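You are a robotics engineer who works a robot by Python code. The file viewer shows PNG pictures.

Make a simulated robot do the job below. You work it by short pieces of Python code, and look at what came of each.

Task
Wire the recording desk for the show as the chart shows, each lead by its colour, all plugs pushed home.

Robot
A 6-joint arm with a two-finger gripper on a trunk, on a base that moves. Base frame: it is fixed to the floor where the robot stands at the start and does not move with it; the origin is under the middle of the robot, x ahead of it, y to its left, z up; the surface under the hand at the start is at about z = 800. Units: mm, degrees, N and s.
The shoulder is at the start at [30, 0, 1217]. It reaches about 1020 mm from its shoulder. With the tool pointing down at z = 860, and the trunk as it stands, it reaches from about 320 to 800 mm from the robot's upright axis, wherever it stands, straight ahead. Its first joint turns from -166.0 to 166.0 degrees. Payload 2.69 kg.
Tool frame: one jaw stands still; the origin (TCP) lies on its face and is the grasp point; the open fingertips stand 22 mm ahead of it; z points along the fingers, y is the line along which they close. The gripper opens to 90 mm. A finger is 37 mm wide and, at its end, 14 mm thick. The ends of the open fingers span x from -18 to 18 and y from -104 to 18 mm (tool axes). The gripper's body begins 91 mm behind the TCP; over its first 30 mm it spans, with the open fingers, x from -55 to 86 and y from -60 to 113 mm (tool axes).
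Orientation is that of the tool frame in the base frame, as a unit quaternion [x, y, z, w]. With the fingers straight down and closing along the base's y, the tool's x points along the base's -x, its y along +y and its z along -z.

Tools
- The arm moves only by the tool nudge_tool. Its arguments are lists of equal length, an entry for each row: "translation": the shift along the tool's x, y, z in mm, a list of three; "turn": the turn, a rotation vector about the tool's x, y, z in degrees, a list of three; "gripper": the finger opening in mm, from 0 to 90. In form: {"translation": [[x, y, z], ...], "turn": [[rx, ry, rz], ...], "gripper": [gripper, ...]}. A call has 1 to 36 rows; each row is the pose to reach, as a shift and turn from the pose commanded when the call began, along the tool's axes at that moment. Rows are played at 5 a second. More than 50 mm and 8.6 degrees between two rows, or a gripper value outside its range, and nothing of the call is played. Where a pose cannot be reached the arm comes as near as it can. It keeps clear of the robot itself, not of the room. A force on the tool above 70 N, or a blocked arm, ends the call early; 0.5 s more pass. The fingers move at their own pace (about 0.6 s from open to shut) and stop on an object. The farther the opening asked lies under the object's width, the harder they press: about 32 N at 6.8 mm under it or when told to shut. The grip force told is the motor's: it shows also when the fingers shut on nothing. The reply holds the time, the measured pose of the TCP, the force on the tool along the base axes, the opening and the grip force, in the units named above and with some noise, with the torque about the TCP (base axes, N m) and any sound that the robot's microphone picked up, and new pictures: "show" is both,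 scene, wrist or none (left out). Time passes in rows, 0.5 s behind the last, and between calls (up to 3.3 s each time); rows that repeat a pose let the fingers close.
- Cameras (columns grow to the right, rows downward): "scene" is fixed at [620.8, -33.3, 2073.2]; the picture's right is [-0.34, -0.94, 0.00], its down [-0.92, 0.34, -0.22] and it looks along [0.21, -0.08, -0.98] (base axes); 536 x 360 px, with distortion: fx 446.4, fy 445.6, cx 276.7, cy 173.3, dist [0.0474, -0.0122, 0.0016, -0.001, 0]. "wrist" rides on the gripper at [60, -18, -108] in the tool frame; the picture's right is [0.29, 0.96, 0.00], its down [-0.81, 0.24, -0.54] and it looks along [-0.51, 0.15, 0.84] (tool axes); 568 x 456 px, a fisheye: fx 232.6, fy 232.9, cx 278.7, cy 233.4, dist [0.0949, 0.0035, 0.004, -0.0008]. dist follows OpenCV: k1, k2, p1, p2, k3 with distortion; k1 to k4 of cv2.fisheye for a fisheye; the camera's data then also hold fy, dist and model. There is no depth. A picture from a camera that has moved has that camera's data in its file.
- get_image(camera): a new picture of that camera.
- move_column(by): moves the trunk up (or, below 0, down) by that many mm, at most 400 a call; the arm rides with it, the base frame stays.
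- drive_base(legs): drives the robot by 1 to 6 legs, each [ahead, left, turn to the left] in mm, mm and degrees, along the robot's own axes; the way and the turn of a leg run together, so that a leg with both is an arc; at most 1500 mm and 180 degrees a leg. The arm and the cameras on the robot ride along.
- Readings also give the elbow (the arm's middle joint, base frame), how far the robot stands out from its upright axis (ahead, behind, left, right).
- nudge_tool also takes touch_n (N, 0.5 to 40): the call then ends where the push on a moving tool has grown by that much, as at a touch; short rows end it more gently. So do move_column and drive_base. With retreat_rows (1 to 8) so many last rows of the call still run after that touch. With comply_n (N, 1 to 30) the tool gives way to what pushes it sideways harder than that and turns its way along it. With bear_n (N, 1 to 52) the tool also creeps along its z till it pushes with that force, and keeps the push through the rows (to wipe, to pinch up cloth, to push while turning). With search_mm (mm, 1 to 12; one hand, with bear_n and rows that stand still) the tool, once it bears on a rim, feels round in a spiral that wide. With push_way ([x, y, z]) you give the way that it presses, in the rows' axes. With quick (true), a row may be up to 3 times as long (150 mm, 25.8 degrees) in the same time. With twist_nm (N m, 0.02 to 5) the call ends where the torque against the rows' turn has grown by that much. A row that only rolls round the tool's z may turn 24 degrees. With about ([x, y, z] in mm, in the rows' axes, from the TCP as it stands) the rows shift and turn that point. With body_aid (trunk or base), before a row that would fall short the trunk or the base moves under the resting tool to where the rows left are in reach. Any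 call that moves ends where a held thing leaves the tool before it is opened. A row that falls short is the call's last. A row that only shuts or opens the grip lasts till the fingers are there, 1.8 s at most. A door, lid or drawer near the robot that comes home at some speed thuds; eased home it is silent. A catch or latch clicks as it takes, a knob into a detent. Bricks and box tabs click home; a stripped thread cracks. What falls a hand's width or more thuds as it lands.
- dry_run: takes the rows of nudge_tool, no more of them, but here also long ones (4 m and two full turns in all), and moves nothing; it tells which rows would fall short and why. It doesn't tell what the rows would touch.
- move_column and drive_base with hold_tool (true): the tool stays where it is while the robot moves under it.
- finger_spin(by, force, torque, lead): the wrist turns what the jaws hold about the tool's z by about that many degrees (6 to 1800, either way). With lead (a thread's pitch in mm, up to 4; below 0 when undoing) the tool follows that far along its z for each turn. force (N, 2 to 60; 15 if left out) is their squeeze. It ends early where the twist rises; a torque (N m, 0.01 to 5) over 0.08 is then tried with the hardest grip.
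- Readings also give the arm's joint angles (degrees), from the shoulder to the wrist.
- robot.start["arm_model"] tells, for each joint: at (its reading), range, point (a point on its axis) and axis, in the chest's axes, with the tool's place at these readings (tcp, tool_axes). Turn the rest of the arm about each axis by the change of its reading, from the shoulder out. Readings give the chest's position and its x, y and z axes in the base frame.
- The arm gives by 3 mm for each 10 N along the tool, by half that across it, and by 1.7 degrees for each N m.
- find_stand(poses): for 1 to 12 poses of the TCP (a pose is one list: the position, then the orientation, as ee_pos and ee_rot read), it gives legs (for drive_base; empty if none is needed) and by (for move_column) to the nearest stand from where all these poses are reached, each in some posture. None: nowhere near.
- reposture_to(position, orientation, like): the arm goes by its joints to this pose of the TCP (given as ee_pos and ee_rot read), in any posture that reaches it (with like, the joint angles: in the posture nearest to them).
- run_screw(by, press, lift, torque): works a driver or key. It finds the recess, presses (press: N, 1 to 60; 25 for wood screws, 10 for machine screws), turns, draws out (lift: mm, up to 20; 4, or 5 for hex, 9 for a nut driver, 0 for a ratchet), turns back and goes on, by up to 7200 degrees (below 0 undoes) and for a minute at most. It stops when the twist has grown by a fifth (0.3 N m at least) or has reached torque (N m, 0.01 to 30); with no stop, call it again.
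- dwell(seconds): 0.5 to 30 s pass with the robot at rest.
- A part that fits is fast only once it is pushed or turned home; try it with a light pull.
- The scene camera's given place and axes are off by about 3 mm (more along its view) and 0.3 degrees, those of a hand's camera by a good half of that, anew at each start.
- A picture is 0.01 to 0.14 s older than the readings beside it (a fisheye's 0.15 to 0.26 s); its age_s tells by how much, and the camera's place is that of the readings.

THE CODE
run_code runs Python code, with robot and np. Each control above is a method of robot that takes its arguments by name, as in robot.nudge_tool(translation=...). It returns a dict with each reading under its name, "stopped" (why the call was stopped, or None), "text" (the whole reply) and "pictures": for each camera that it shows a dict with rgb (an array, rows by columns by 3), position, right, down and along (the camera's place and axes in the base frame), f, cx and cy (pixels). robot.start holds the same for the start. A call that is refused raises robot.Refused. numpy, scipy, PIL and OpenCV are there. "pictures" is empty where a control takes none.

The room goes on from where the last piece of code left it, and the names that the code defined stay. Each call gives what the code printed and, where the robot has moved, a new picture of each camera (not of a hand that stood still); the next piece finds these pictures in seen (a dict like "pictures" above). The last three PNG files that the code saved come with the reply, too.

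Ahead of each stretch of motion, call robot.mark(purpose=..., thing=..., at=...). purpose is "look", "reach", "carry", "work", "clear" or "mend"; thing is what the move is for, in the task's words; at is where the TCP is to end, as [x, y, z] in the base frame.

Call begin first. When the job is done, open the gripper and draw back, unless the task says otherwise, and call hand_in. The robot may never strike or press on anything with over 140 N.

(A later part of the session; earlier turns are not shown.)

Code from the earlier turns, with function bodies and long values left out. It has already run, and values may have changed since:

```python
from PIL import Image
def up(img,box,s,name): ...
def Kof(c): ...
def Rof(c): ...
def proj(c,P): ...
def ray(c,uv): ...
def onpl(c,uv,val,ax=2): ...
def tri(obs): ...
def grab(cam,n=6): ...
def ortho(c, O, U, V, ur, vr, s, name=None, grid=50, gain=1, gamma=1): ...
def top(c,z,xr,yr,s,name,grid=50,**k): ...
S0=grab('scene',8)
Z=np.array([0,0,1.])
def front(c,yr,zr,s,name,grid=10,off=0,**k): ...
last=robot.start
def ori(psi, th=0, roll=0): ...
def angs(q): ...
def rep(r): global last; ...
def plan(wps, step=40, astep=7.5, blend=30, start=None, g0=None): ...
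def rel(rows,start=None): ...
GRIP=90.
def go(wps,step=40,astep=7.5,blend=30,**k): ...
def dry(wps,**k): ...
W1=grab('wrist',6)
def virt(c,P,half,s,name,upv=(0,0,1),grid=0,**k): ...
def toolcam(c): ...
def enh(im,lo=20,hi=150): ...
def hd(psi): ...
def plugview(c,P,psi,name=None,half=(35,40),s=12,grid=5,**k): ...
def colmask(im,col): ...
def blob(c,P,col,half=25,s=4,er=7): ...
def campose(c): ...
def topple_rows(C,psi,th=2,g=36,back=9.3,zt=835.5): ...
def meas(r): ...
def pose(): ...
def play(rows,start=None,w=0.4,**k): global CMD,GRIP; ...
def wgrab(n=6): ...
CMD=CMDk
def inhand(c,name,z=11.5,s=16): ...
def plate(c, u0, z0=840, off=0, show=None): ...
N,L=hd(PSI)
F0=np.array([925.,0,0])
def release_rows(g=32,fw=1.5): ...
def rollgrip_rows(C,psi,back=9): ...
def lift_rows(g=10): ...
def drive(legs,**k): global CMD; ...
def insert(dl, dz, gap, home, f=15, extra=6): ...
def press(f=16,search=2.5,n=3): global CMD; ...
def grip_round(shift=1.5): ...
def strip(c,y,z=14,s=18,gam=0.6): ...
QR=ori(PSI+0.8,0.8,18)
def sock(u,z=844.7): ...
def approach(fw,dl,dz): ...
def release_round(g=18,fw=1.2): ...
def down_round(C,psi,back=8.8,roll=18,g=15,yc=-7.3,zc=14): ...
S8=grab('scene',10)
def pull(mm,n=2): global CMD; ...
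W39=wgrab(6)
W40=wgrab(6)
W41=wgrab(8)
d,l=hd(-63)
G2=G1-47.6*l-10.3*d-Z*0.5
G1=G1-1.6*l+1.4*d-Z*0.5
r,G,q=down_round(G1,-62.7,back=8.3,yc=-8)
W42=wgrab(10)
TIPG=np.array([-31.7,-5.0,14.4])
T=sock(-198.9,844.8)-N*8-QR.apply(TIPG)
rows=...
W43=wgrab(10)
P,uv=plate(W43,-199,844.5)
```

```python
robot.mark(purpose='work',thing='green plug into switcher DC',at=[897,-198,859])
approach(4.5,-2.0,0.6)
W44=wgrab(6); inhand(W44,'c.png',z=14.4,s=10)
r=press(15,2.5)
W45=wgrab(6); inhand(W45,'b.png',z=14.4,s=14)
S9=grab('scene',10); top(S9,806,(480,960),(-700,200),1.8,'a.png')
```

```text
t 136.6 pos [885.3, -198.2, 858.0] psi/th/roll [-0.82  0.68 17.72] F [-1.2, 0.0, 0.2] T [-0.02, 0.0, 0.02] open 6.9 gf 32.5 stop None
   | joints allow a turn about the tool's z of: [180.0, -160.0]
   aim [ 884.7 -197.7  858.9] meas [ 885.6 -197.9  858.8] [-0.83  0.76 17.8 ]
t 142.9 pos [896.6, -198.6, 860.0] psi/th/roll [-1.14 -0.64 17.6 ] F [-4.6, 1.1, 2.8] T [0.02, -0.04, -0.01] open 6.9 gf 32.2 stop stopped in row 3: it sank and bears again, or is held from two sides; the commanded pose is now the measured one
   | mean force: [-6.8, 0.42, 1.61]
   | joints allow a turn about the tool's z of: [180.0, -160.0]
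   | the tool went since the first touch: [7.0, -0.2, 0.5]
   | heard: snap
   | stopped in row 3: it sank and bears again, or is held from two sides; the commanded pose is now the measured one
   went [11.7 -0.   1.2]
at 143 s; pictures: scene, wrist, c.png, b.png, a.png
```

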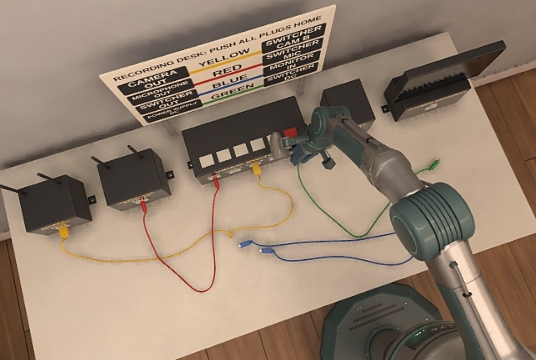

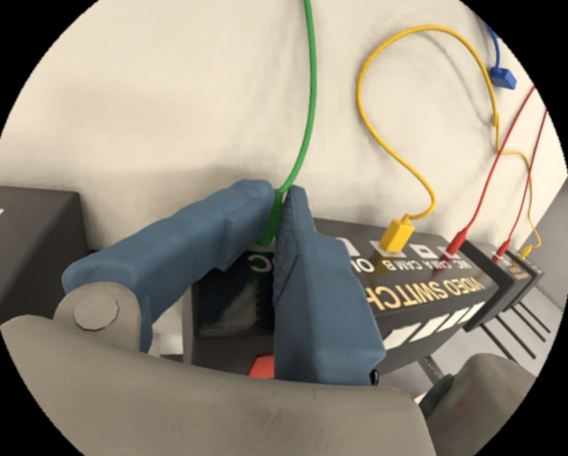

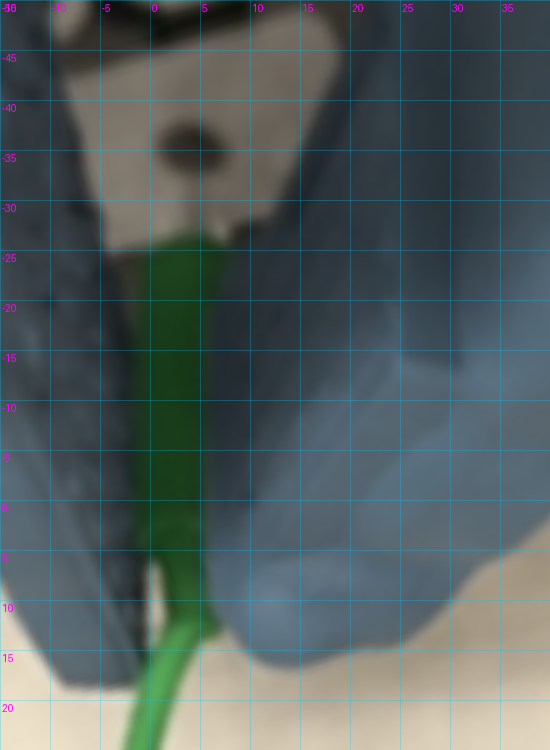

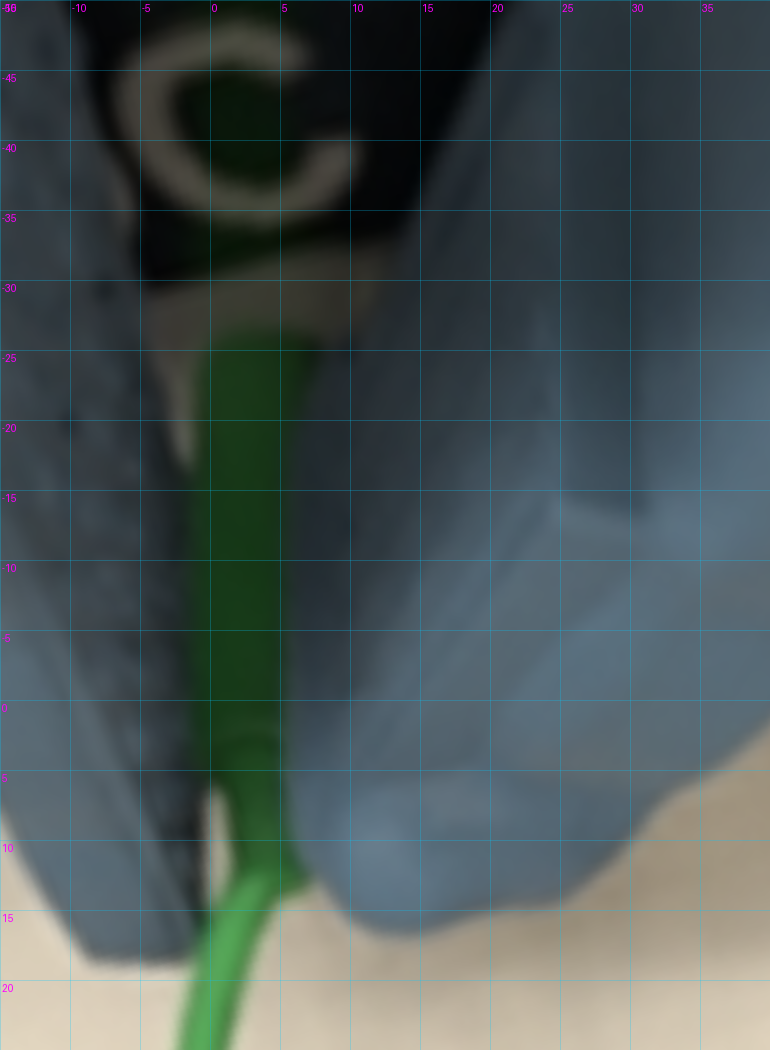

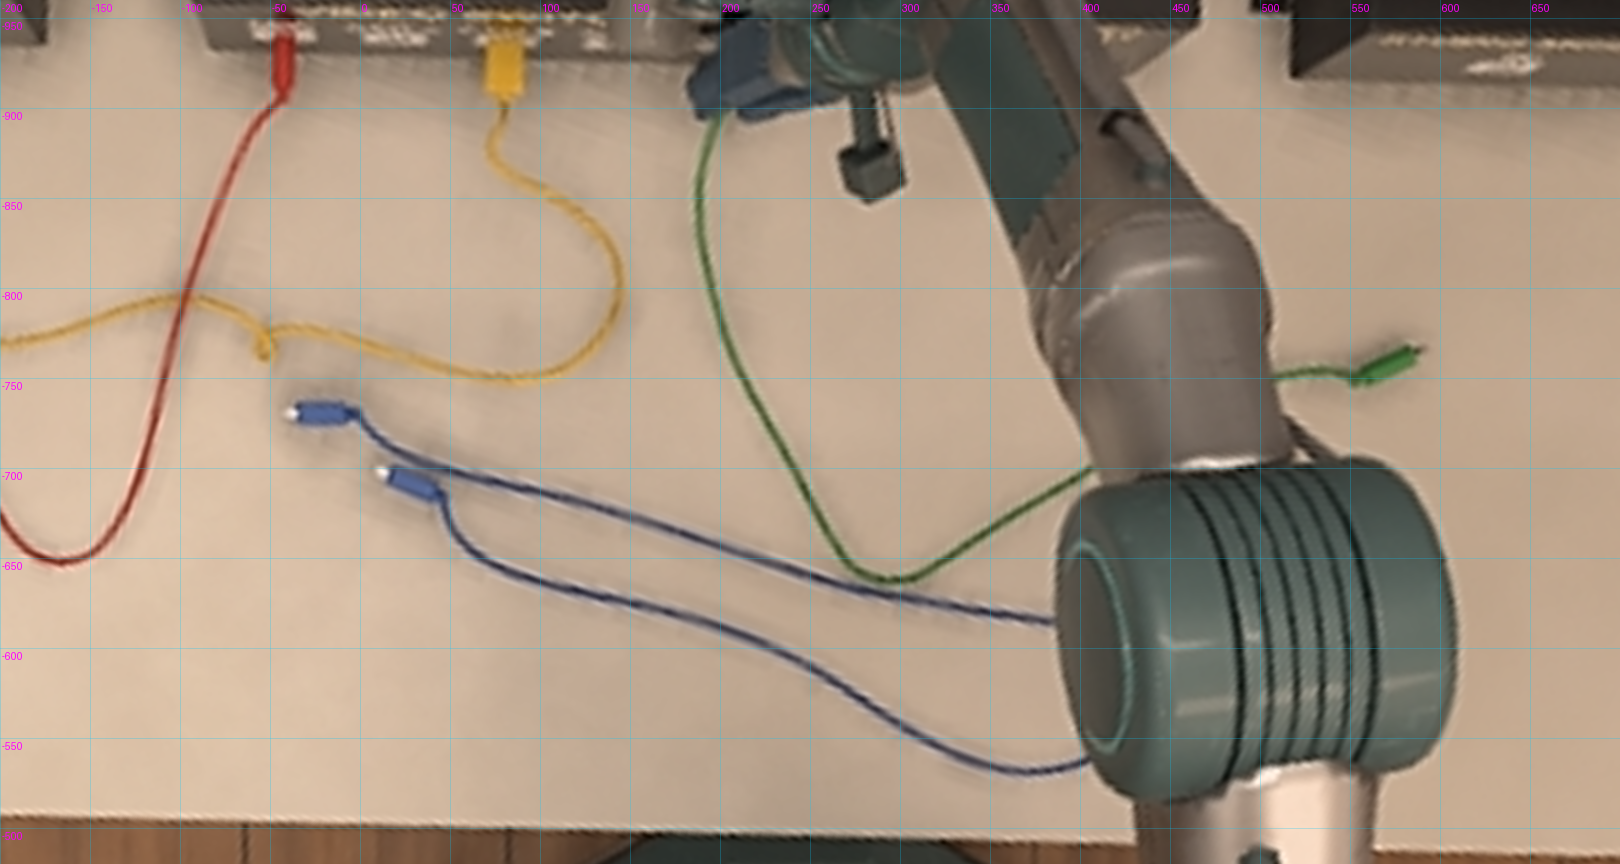

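```python
mv,f=pull(2.4)
if mv<0.6 and f>1.5:
    rows=release_round()
    robot.mark(purpose='clear',thing='green plug in switcher DC',at=np.round(rows[-1][0]).tolist())
    play(rows); W46=wgrab(4); virt(W46,[906,-199,845],(60,45),8,'b.png')
    q=ori(-65.5,0,18); T=G2-q.apply([-8.3,-8,42])
    robot.mark(purpose='reach',thing='green lead, second plug',at=np.round(T).tolist())
    go([([810,-340,925],ori(-25,0,18),15),(G2-q.apply([-8.3,-8,75]),q,15),(T,q,15)],step=42)
    W47=wgrab(8)
    plugview(W47,G2,-65.5,'a.png',half=(55,40),s=12)
```

```text
t 143.4 pos [896.6, -198.6, 859.9] psi/th/roll [-1.01 -0.5  17.71] F [1.4, 0.7, 1.7] T [0.0, -0.1, -0.01] open 6.9 gf 31.9 stop None
   | joints allow a turn about the tool's z of: [180.0, -160.0]
   moved back 0.0 pull 1.4
at 143 s; pictures: scene, wrist
```

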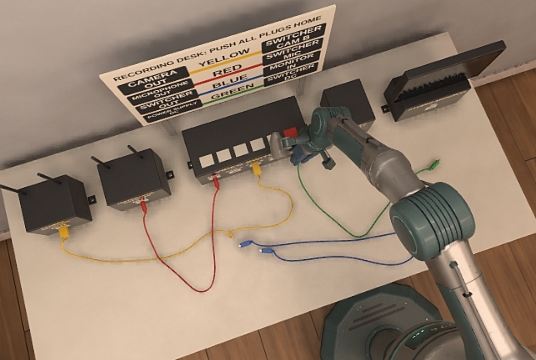

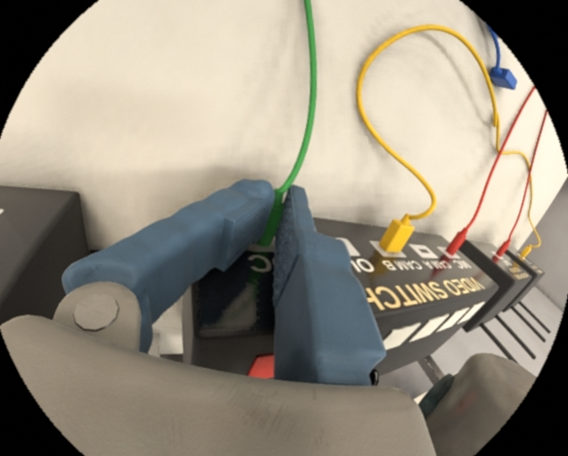

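```python
mv,f=pull(0.9)
if mv<0.6 and f>1.5:
    rows=release_round()
    robot.mark(purpose='clear',thing='green plug in switcher DC',at=np.round(rows[-1][0]).tolist())
    play(rows); W46=wgrab(4); virt(W46,[906,-199,845],(60,45),8,'b.png')
    q=ori(-65.5,0,18); T=G2-q.apply([-8.3,-8,42])
    robot.mark(purpose='reach',thing='green lead, second plug',at=np.round(T).tolist())
    go([([810,-340,925],ori(-25,0,18),15),(G2-q.apply([-8.3,-8,75]),q,15),(T,q,15)],step=42)
    W47=wgrab(8)
    plugview(W47,G2,-65.5,'a.png',half=(55,40),s=12)
```

```text
t 143.9 pos [896.5, -198.6, 859.9] psi/th/roll [-1.01 -0.5  17.71] F [5.4, 0.7, -2.3] T [0.0, -0.08, 0.04] open 6.9 gf 32.1 stop None
   | joints allow a turn about the tool's z of: [180.0, -160.0]
   moved back 0.1 pull 5.4
t 145.6 pos [881.7, -208.7, 909.1] psi/th/roll [-0.97 -0.27 17.72] F [0.2, 0.0, -0.2] T [-0.02, 0.03, -0.01] open 18.1 gf 0.1 stop None
   | joints allow a turn about the tool's z of: [180.0, -160.0]
   aim [ 883.2 -208.3  911.9] meas [ 882.3 -208.3  910.2] [-0.98 -0.27 17.78]
t 148.9 pos [743.7, -569.0, 846.6] psi/th/roll [-65.49  -0.28  17.88] F [0.6, -0.2, 0.7] T [0.03, 0.0, -0.02] open 14.9 gf 0.0 stop None
   | joints allow a turn about the tool's z of: [190.0, -150.0]
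   aim [ 744.8 -568.3  847.9] meas [ 744.1 -569.5  847.5] [-65.4   -0.17  17.86]
at 149 s; pictures: scene, wrist, b.png, a.png
```

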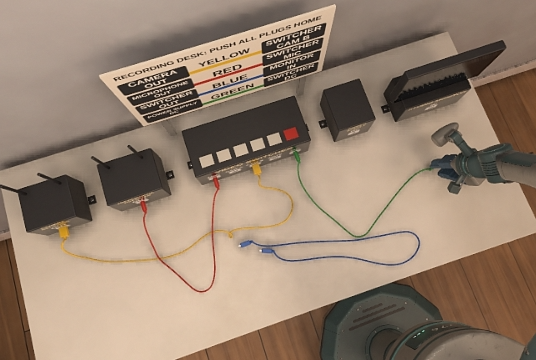

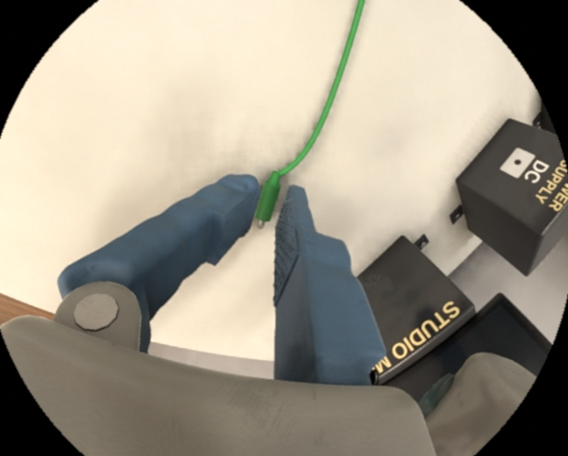

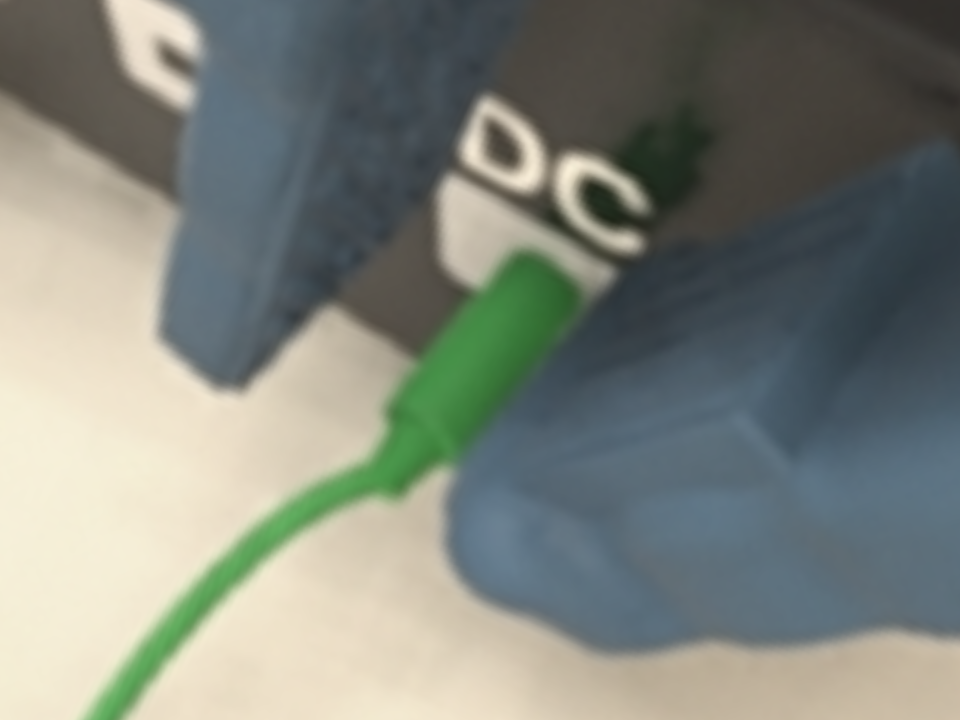

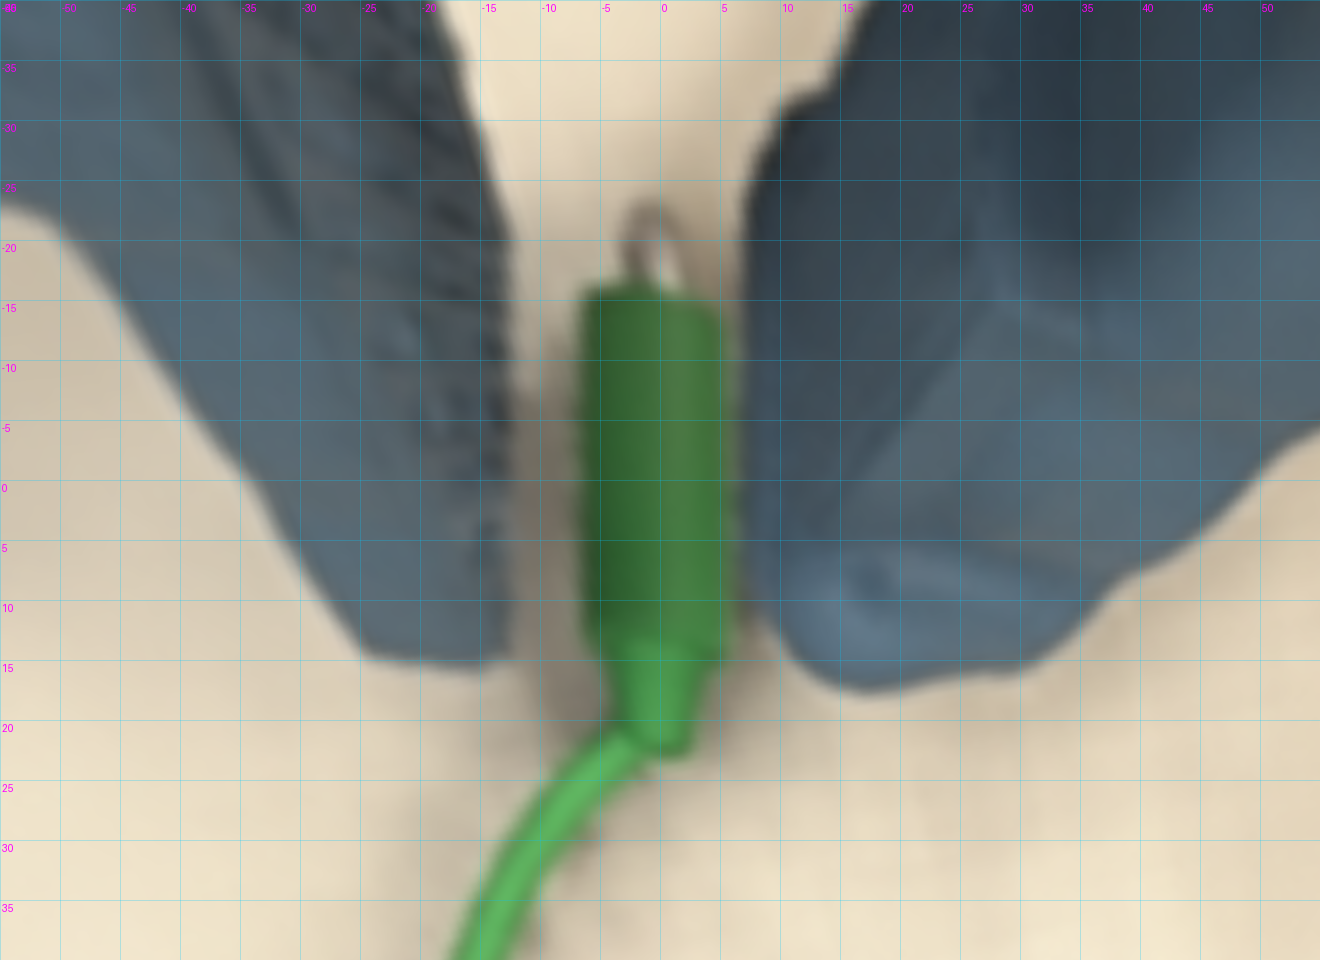

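```python
d,l=hd(-65.5); G2=G2+0.5*l-0.5*d
o=[(c,plate(c,-378,844.5)[1]) for c in (W41,W42,W47)]; PP,res=tri(o); print(PP,res)
robot.mark(purpose='reach',thing='green lead, second plug',at=np.round(G2-ori(-64.7,0,18).apply([-8,-8,14])).tolist())
r,G,q=down_round(G2,-64.7,back=8.0,yc=-8); print(G)
W48=wgrab(6); inhand(W48,'c.png',z=14,s=10)
if r['stopped'] and CMD[0][2]<822.6:
    T=sock(-378,845)-N*8-QR.apply(TIPG)
    robot.mark(purpose='carry',thing='green plug to power supply DC',at=np.round(T).tolist())
    rows=grip_round()
    rows+=plan([([780,-530,880],ori(-42,0,18),0),(T-N*28+Z*10-L*8,QR,0),(T,QR,0)],step=36,blend=20,start=rows[-1][:2],g0=0)
    r=play(rows)
    W49=wgrab(10)
    front(W49,(-480,-180),(800,915),5,'a.png',grid=10)
    inhand(W49,'b.png',z=14.4,s=14)
    P,uv=plate(W49,-378,844.5); print(P,CMD[0]+CMD[1].apply(TIPG))
```

```text
hole u,z -378.7 844.89 size 6.5 6.6
hole u,z -379.93 844.61 size 6.7 6.7
hole u,z -379.3 844.1 size 6.6 6.5
[ 919.26159535 -376.88327422  843.13057184] [array([-0.5,  0.4]), array([ 0.1, -0.5]), array([ 0.4, -0. ])]
t 151.8 pos [754.2, -563.2, 820.5] psi/th/roll [-6.476e+01  6.000e-02  1.816e+01] F [1.2, 0.4, 0.1] T [0.02, 0.02, -0.01] open 14.9 gf 0.1 stop stopped in row 12: the force on the tool changed by as much as was asked; the commanded pose now lies on the row's line, as far along as the tool got
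   | joints allow a turn about the tool's z of: [190.0, -150.0]
   | stopped in row 12: the force on the tool changed by as much as was asked; the commanded pose now lies on the row's line, as far along as the tool got
   aim [ 754.2 -563.7  817. ] meas [ 754.3 -562.9  820.9] [-64.74   0.12  18.2 ]
[ 752.93295367 -564.33107763  821.28692718]
t 155.9 pos [875.4, -378.8, 859.3] psi/th/roll [-0.56  0.84 18.31] F [1.6, 1.0, -0.2] T [0.01, 0.0, 0.0] open 7.4 gf 32.4 stop None
   | joints allow a turn about the tool's z of: [200.0, -140.0]
   aim [ 876.2 -377.   859.8] meas [ 874.9 -378.   859.5] [-0.59  0.8  18.27]
hole u,z -378.29 843.65 size 6.5 6.3
[ 916.08756145 -378.18563914  843.65084197] [ 907.15577353 -378.46787841  844.73823926]
at 159 s; pictures: scene, wrist, c.png, a.png, b.png
```

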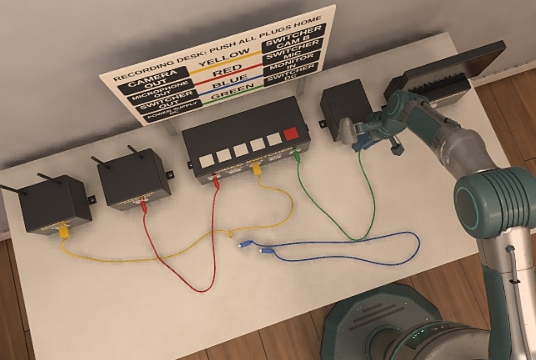

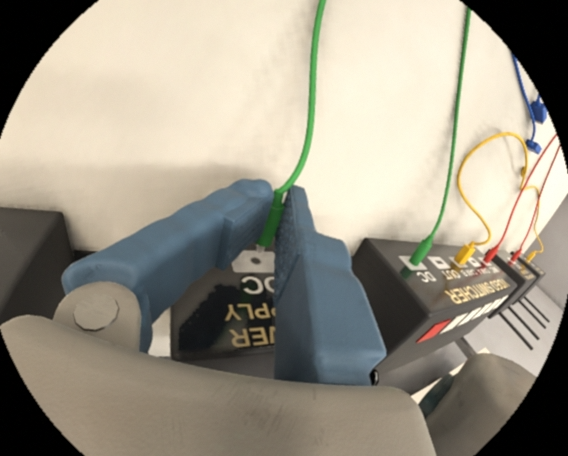

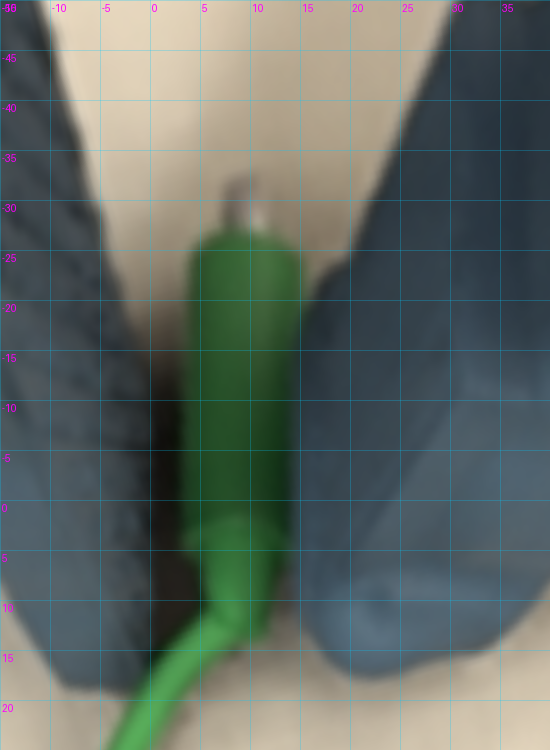

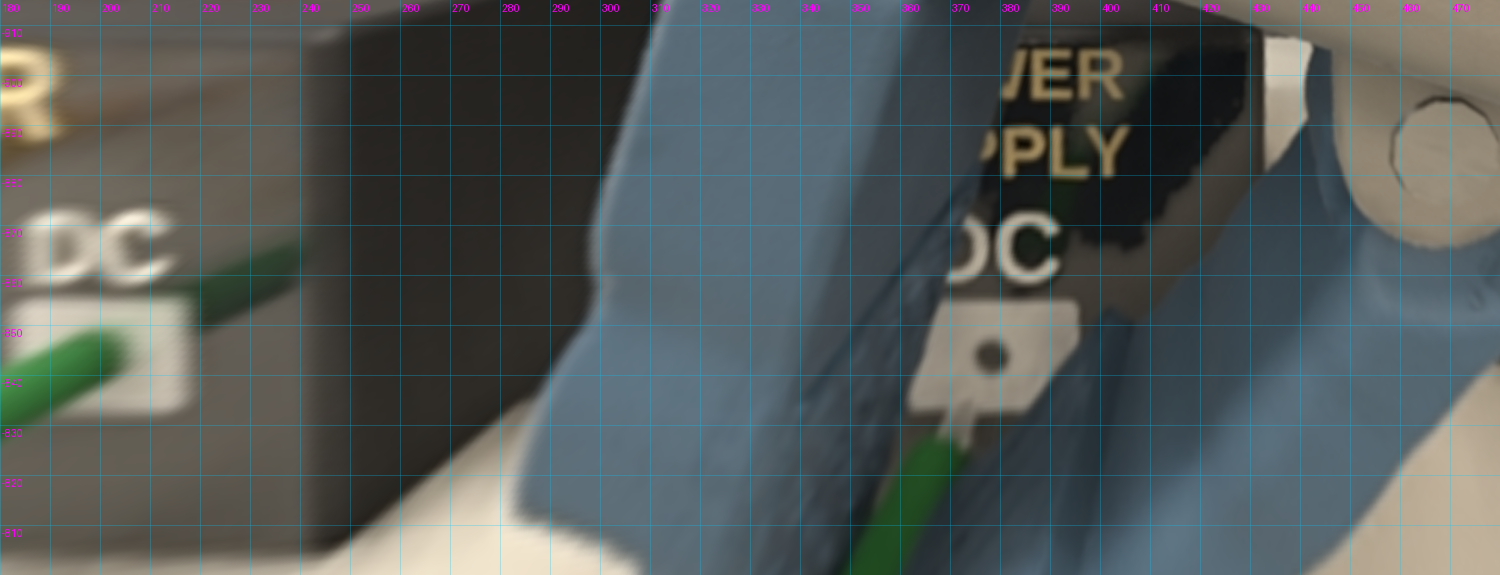

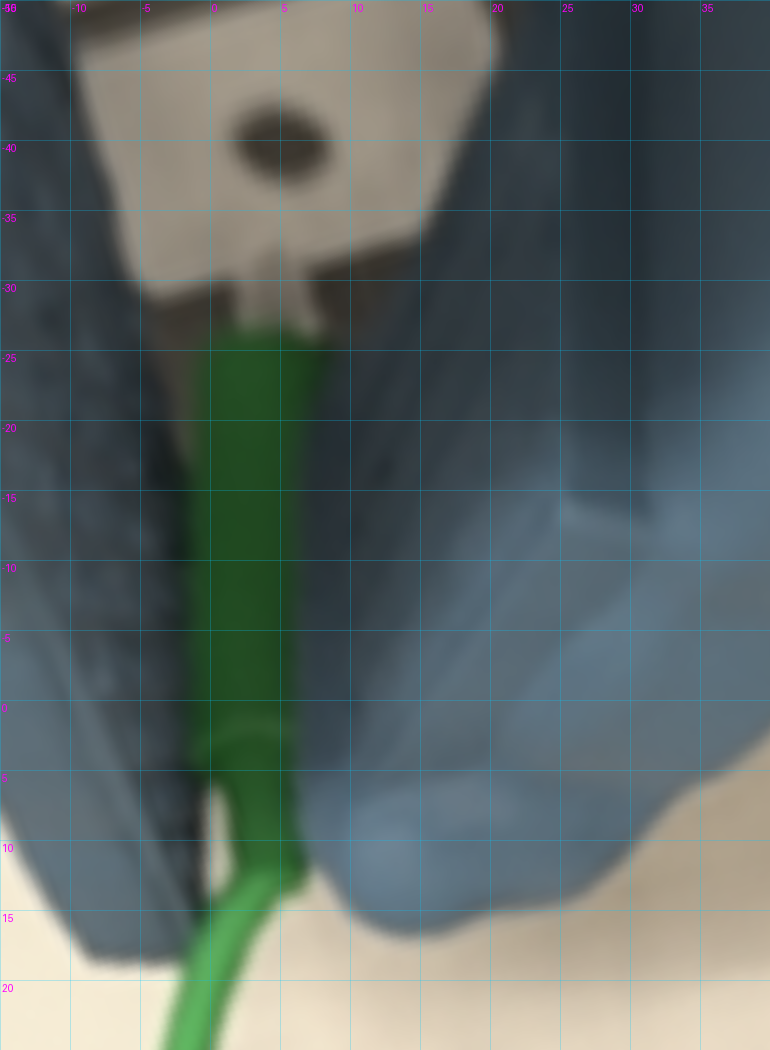

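```python
robot.mark(purpose='work',thing='green plug into power supply DC',at=[892,-378,860])
r=press(15,2.5)
W50=wgrab(6); inhand(W50,'b.png',z=14.4,s=14)
S10=grab('scene',10); top(S10,815,(640,820),(-120,120),6,'a.png',10)
```

```text
t 163.7 pos [892.8, -379.0, 859.3] psi/th/roll [-1.07 -0.87 18.41] F [-3.4, 0.1, 1.8] T [-0.03, -0.1, -0.02] open 7.4 gf 31.7 stop stopped in row 3: it sank and bears again, or is held from two sides; the commanded pose is now the measured one
   | mean force: [-5.73, -0.08, 0.47]
   | joints allow a turn about the tool's z of: [190.0, -150.0]
   | the tool went since the first touch: [6.8, -0.1, 0.4]
   | heard: snap
   | stopped in row 3: it sank and bears again, or is held from two sides; the commanded pose is now the measured one
   went [18.5  0.1  0.5]
at 164 s; pictures: scene, wrist, b.png, a.png
```

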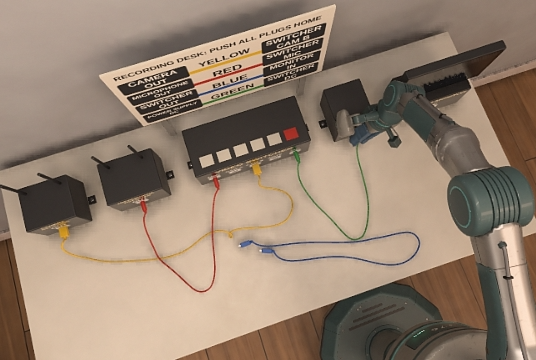

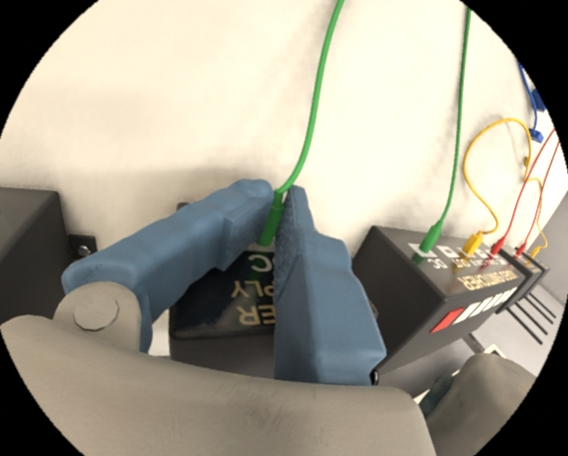

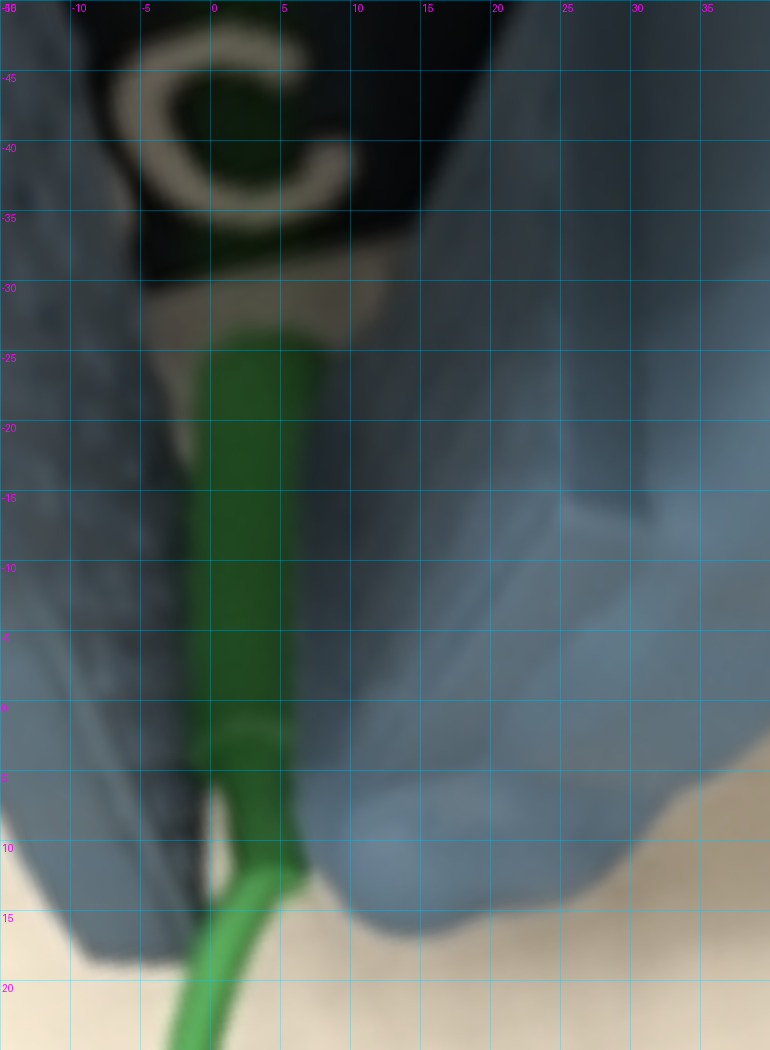

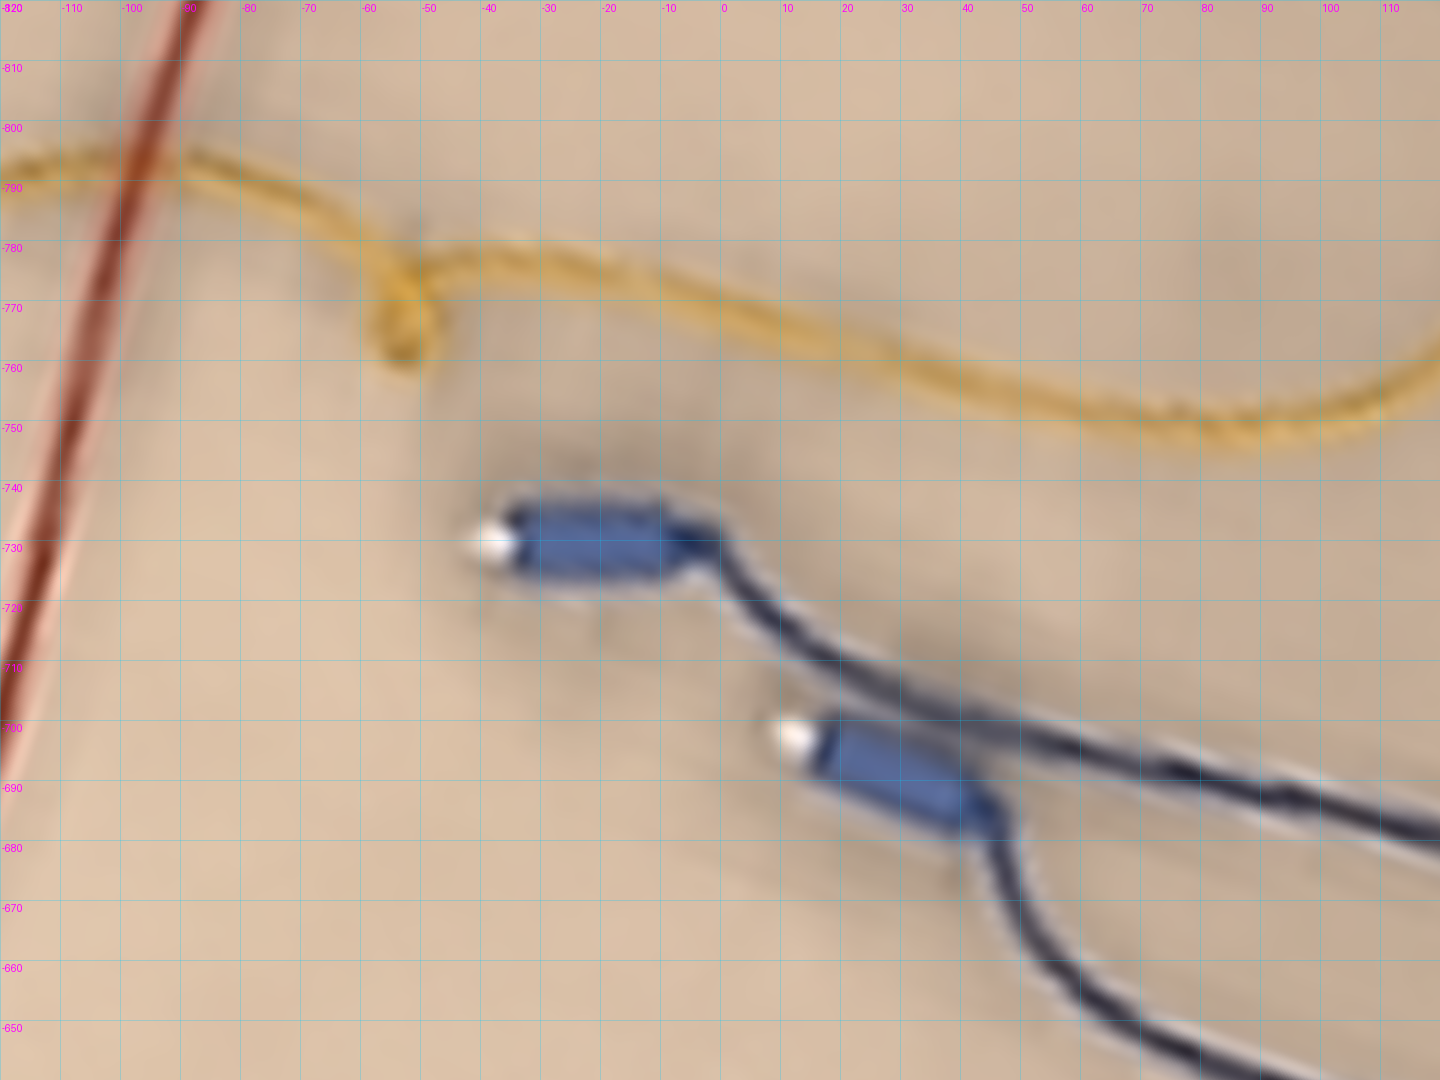

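```python
mv,f=pull(2.7)
if mv<0.6 and f>1.0:
    rows=release_round()
    robot.mark(purpose='clear',thing='green plug in power supply DC',at=np.round(rows[-1][0]).tolist())
    play(rows); W51=wgrab(4); virt(W51,[902,-378,845],(60,45),8,'b.png')
    B1=np.array([726.5,21.5,0]); d,l=hd(89); q=ori(89,0); T=B1-d*9+l*15+Z*856
    robot.mark(purpose='reach',thing='blue lead, first plug',at=np.round(T).tolist())
    wp=[([810,-270,935],ori(20,0,12),28),(T+[5,-40,40],ori(82,0),28),(T,q,28)]
    dry(wp); go(wp,step=42)
    W52=wgrab(8)
    plugview(W52,B1+Z*820.5,89,'a.png',half=(55,40),s=12)
```

```text
t 164.3 pos [892.7, -378.9, 859.2] psi/th/roll [-1.01 -0.51 18.19] F [3.4, 0.8, 0.1] T [0.01, -0.09, 0.01] open 7.4 gf 32.2 stop None
   | joints allow a turn about the tool's z of: [190.0, -140.0]
   moved back 0.1 pull 3.4
t 165.9 pos [877.7, -389.5, 911.7] psi/th/roll [-0.89 -0.49 18.3 ] F [0.3, 0.1, -0.6] T [0.0, 0.05, 0.01] open 17.5 gf 0.0 stop None
   | joints allow a turn about the tool's z of: [190.0, -140.0]
   aim [ 879.8 -389.   910.8] meas [ 878.4 -389.5  911.7] [-0.97 -0.5  18.33]
15 rows: every row is in reach
t 170.0 pos [711.3, 14.0, 854.8] psi/th/roll [88.7  -0.    0.16] F [0.5, -0.2, -0.1] T [-0.01, 0.02, 0.0] open 27.5 gf 0.1 stop None
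   | joints allow a turn about the tool's z of: [220.0, -120.0]
   aim [711.3  12.8 856. ] meas [710.8  13.8 855.1] [ 8.875e+01 -2.000e-02  1.900e-01]
at 170 s; pictures: scene, wrist, b.png, a.png
```

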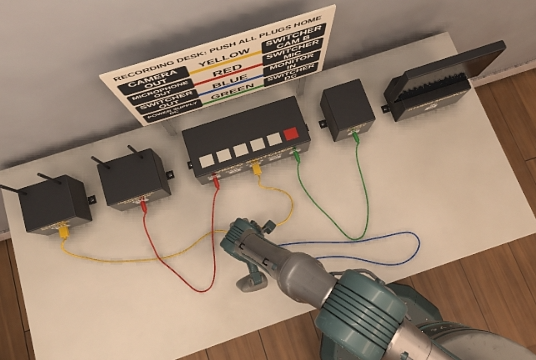

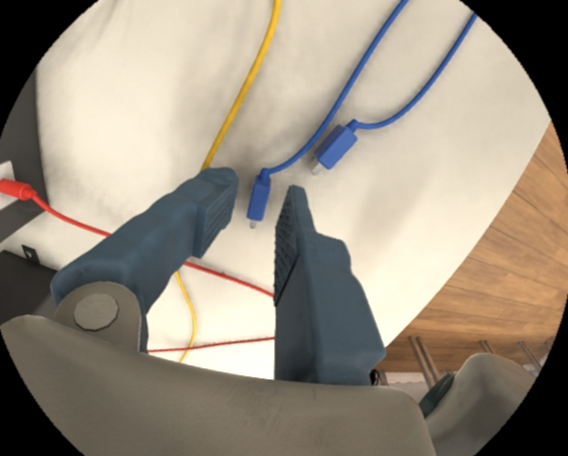

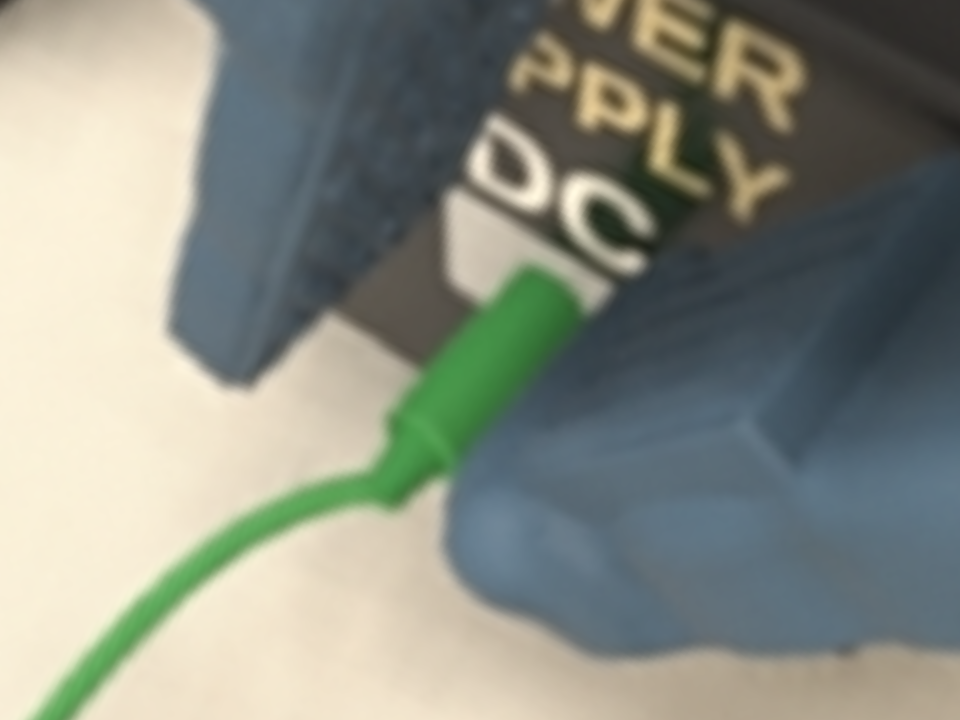

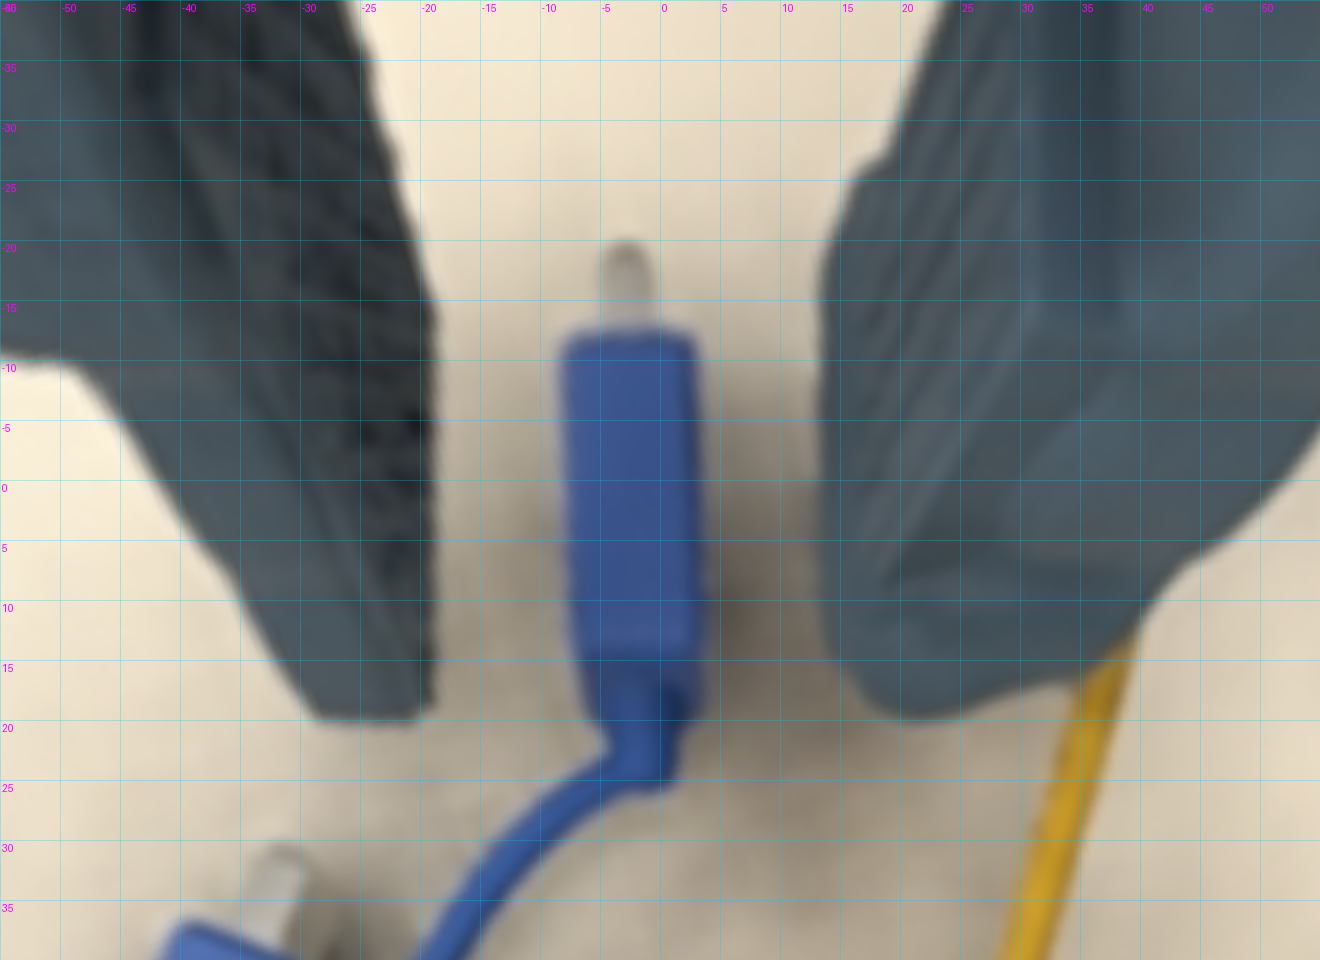

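```python
ims=[]
for c in (W47,W41,W40,S0):
    ortho(c,F0+Z*910,-L,-N,(470,760),(-110,30),3,'t.png',10,gamma=0.6); ims.append(np.array(Image.open('t.png')))
Image.fromarray(np.vstack([np.hstack(ims[:2]),np.hstack(ims[2:])])).save('a.png')
up(enh(W1['rgb'],0,160),(0,130,170,260),7,'b.png')
print(plate(W40,-618,844.5))
```

```text
hole u,z -618.18 844.05 size 15.4 6.0
(array([ 910.43584275, -618.0076405 ,  844.04725576]), array([ 35.37613657, 262.31444591]))
at 170 s; pictures: t.png, a.png, b.png
```

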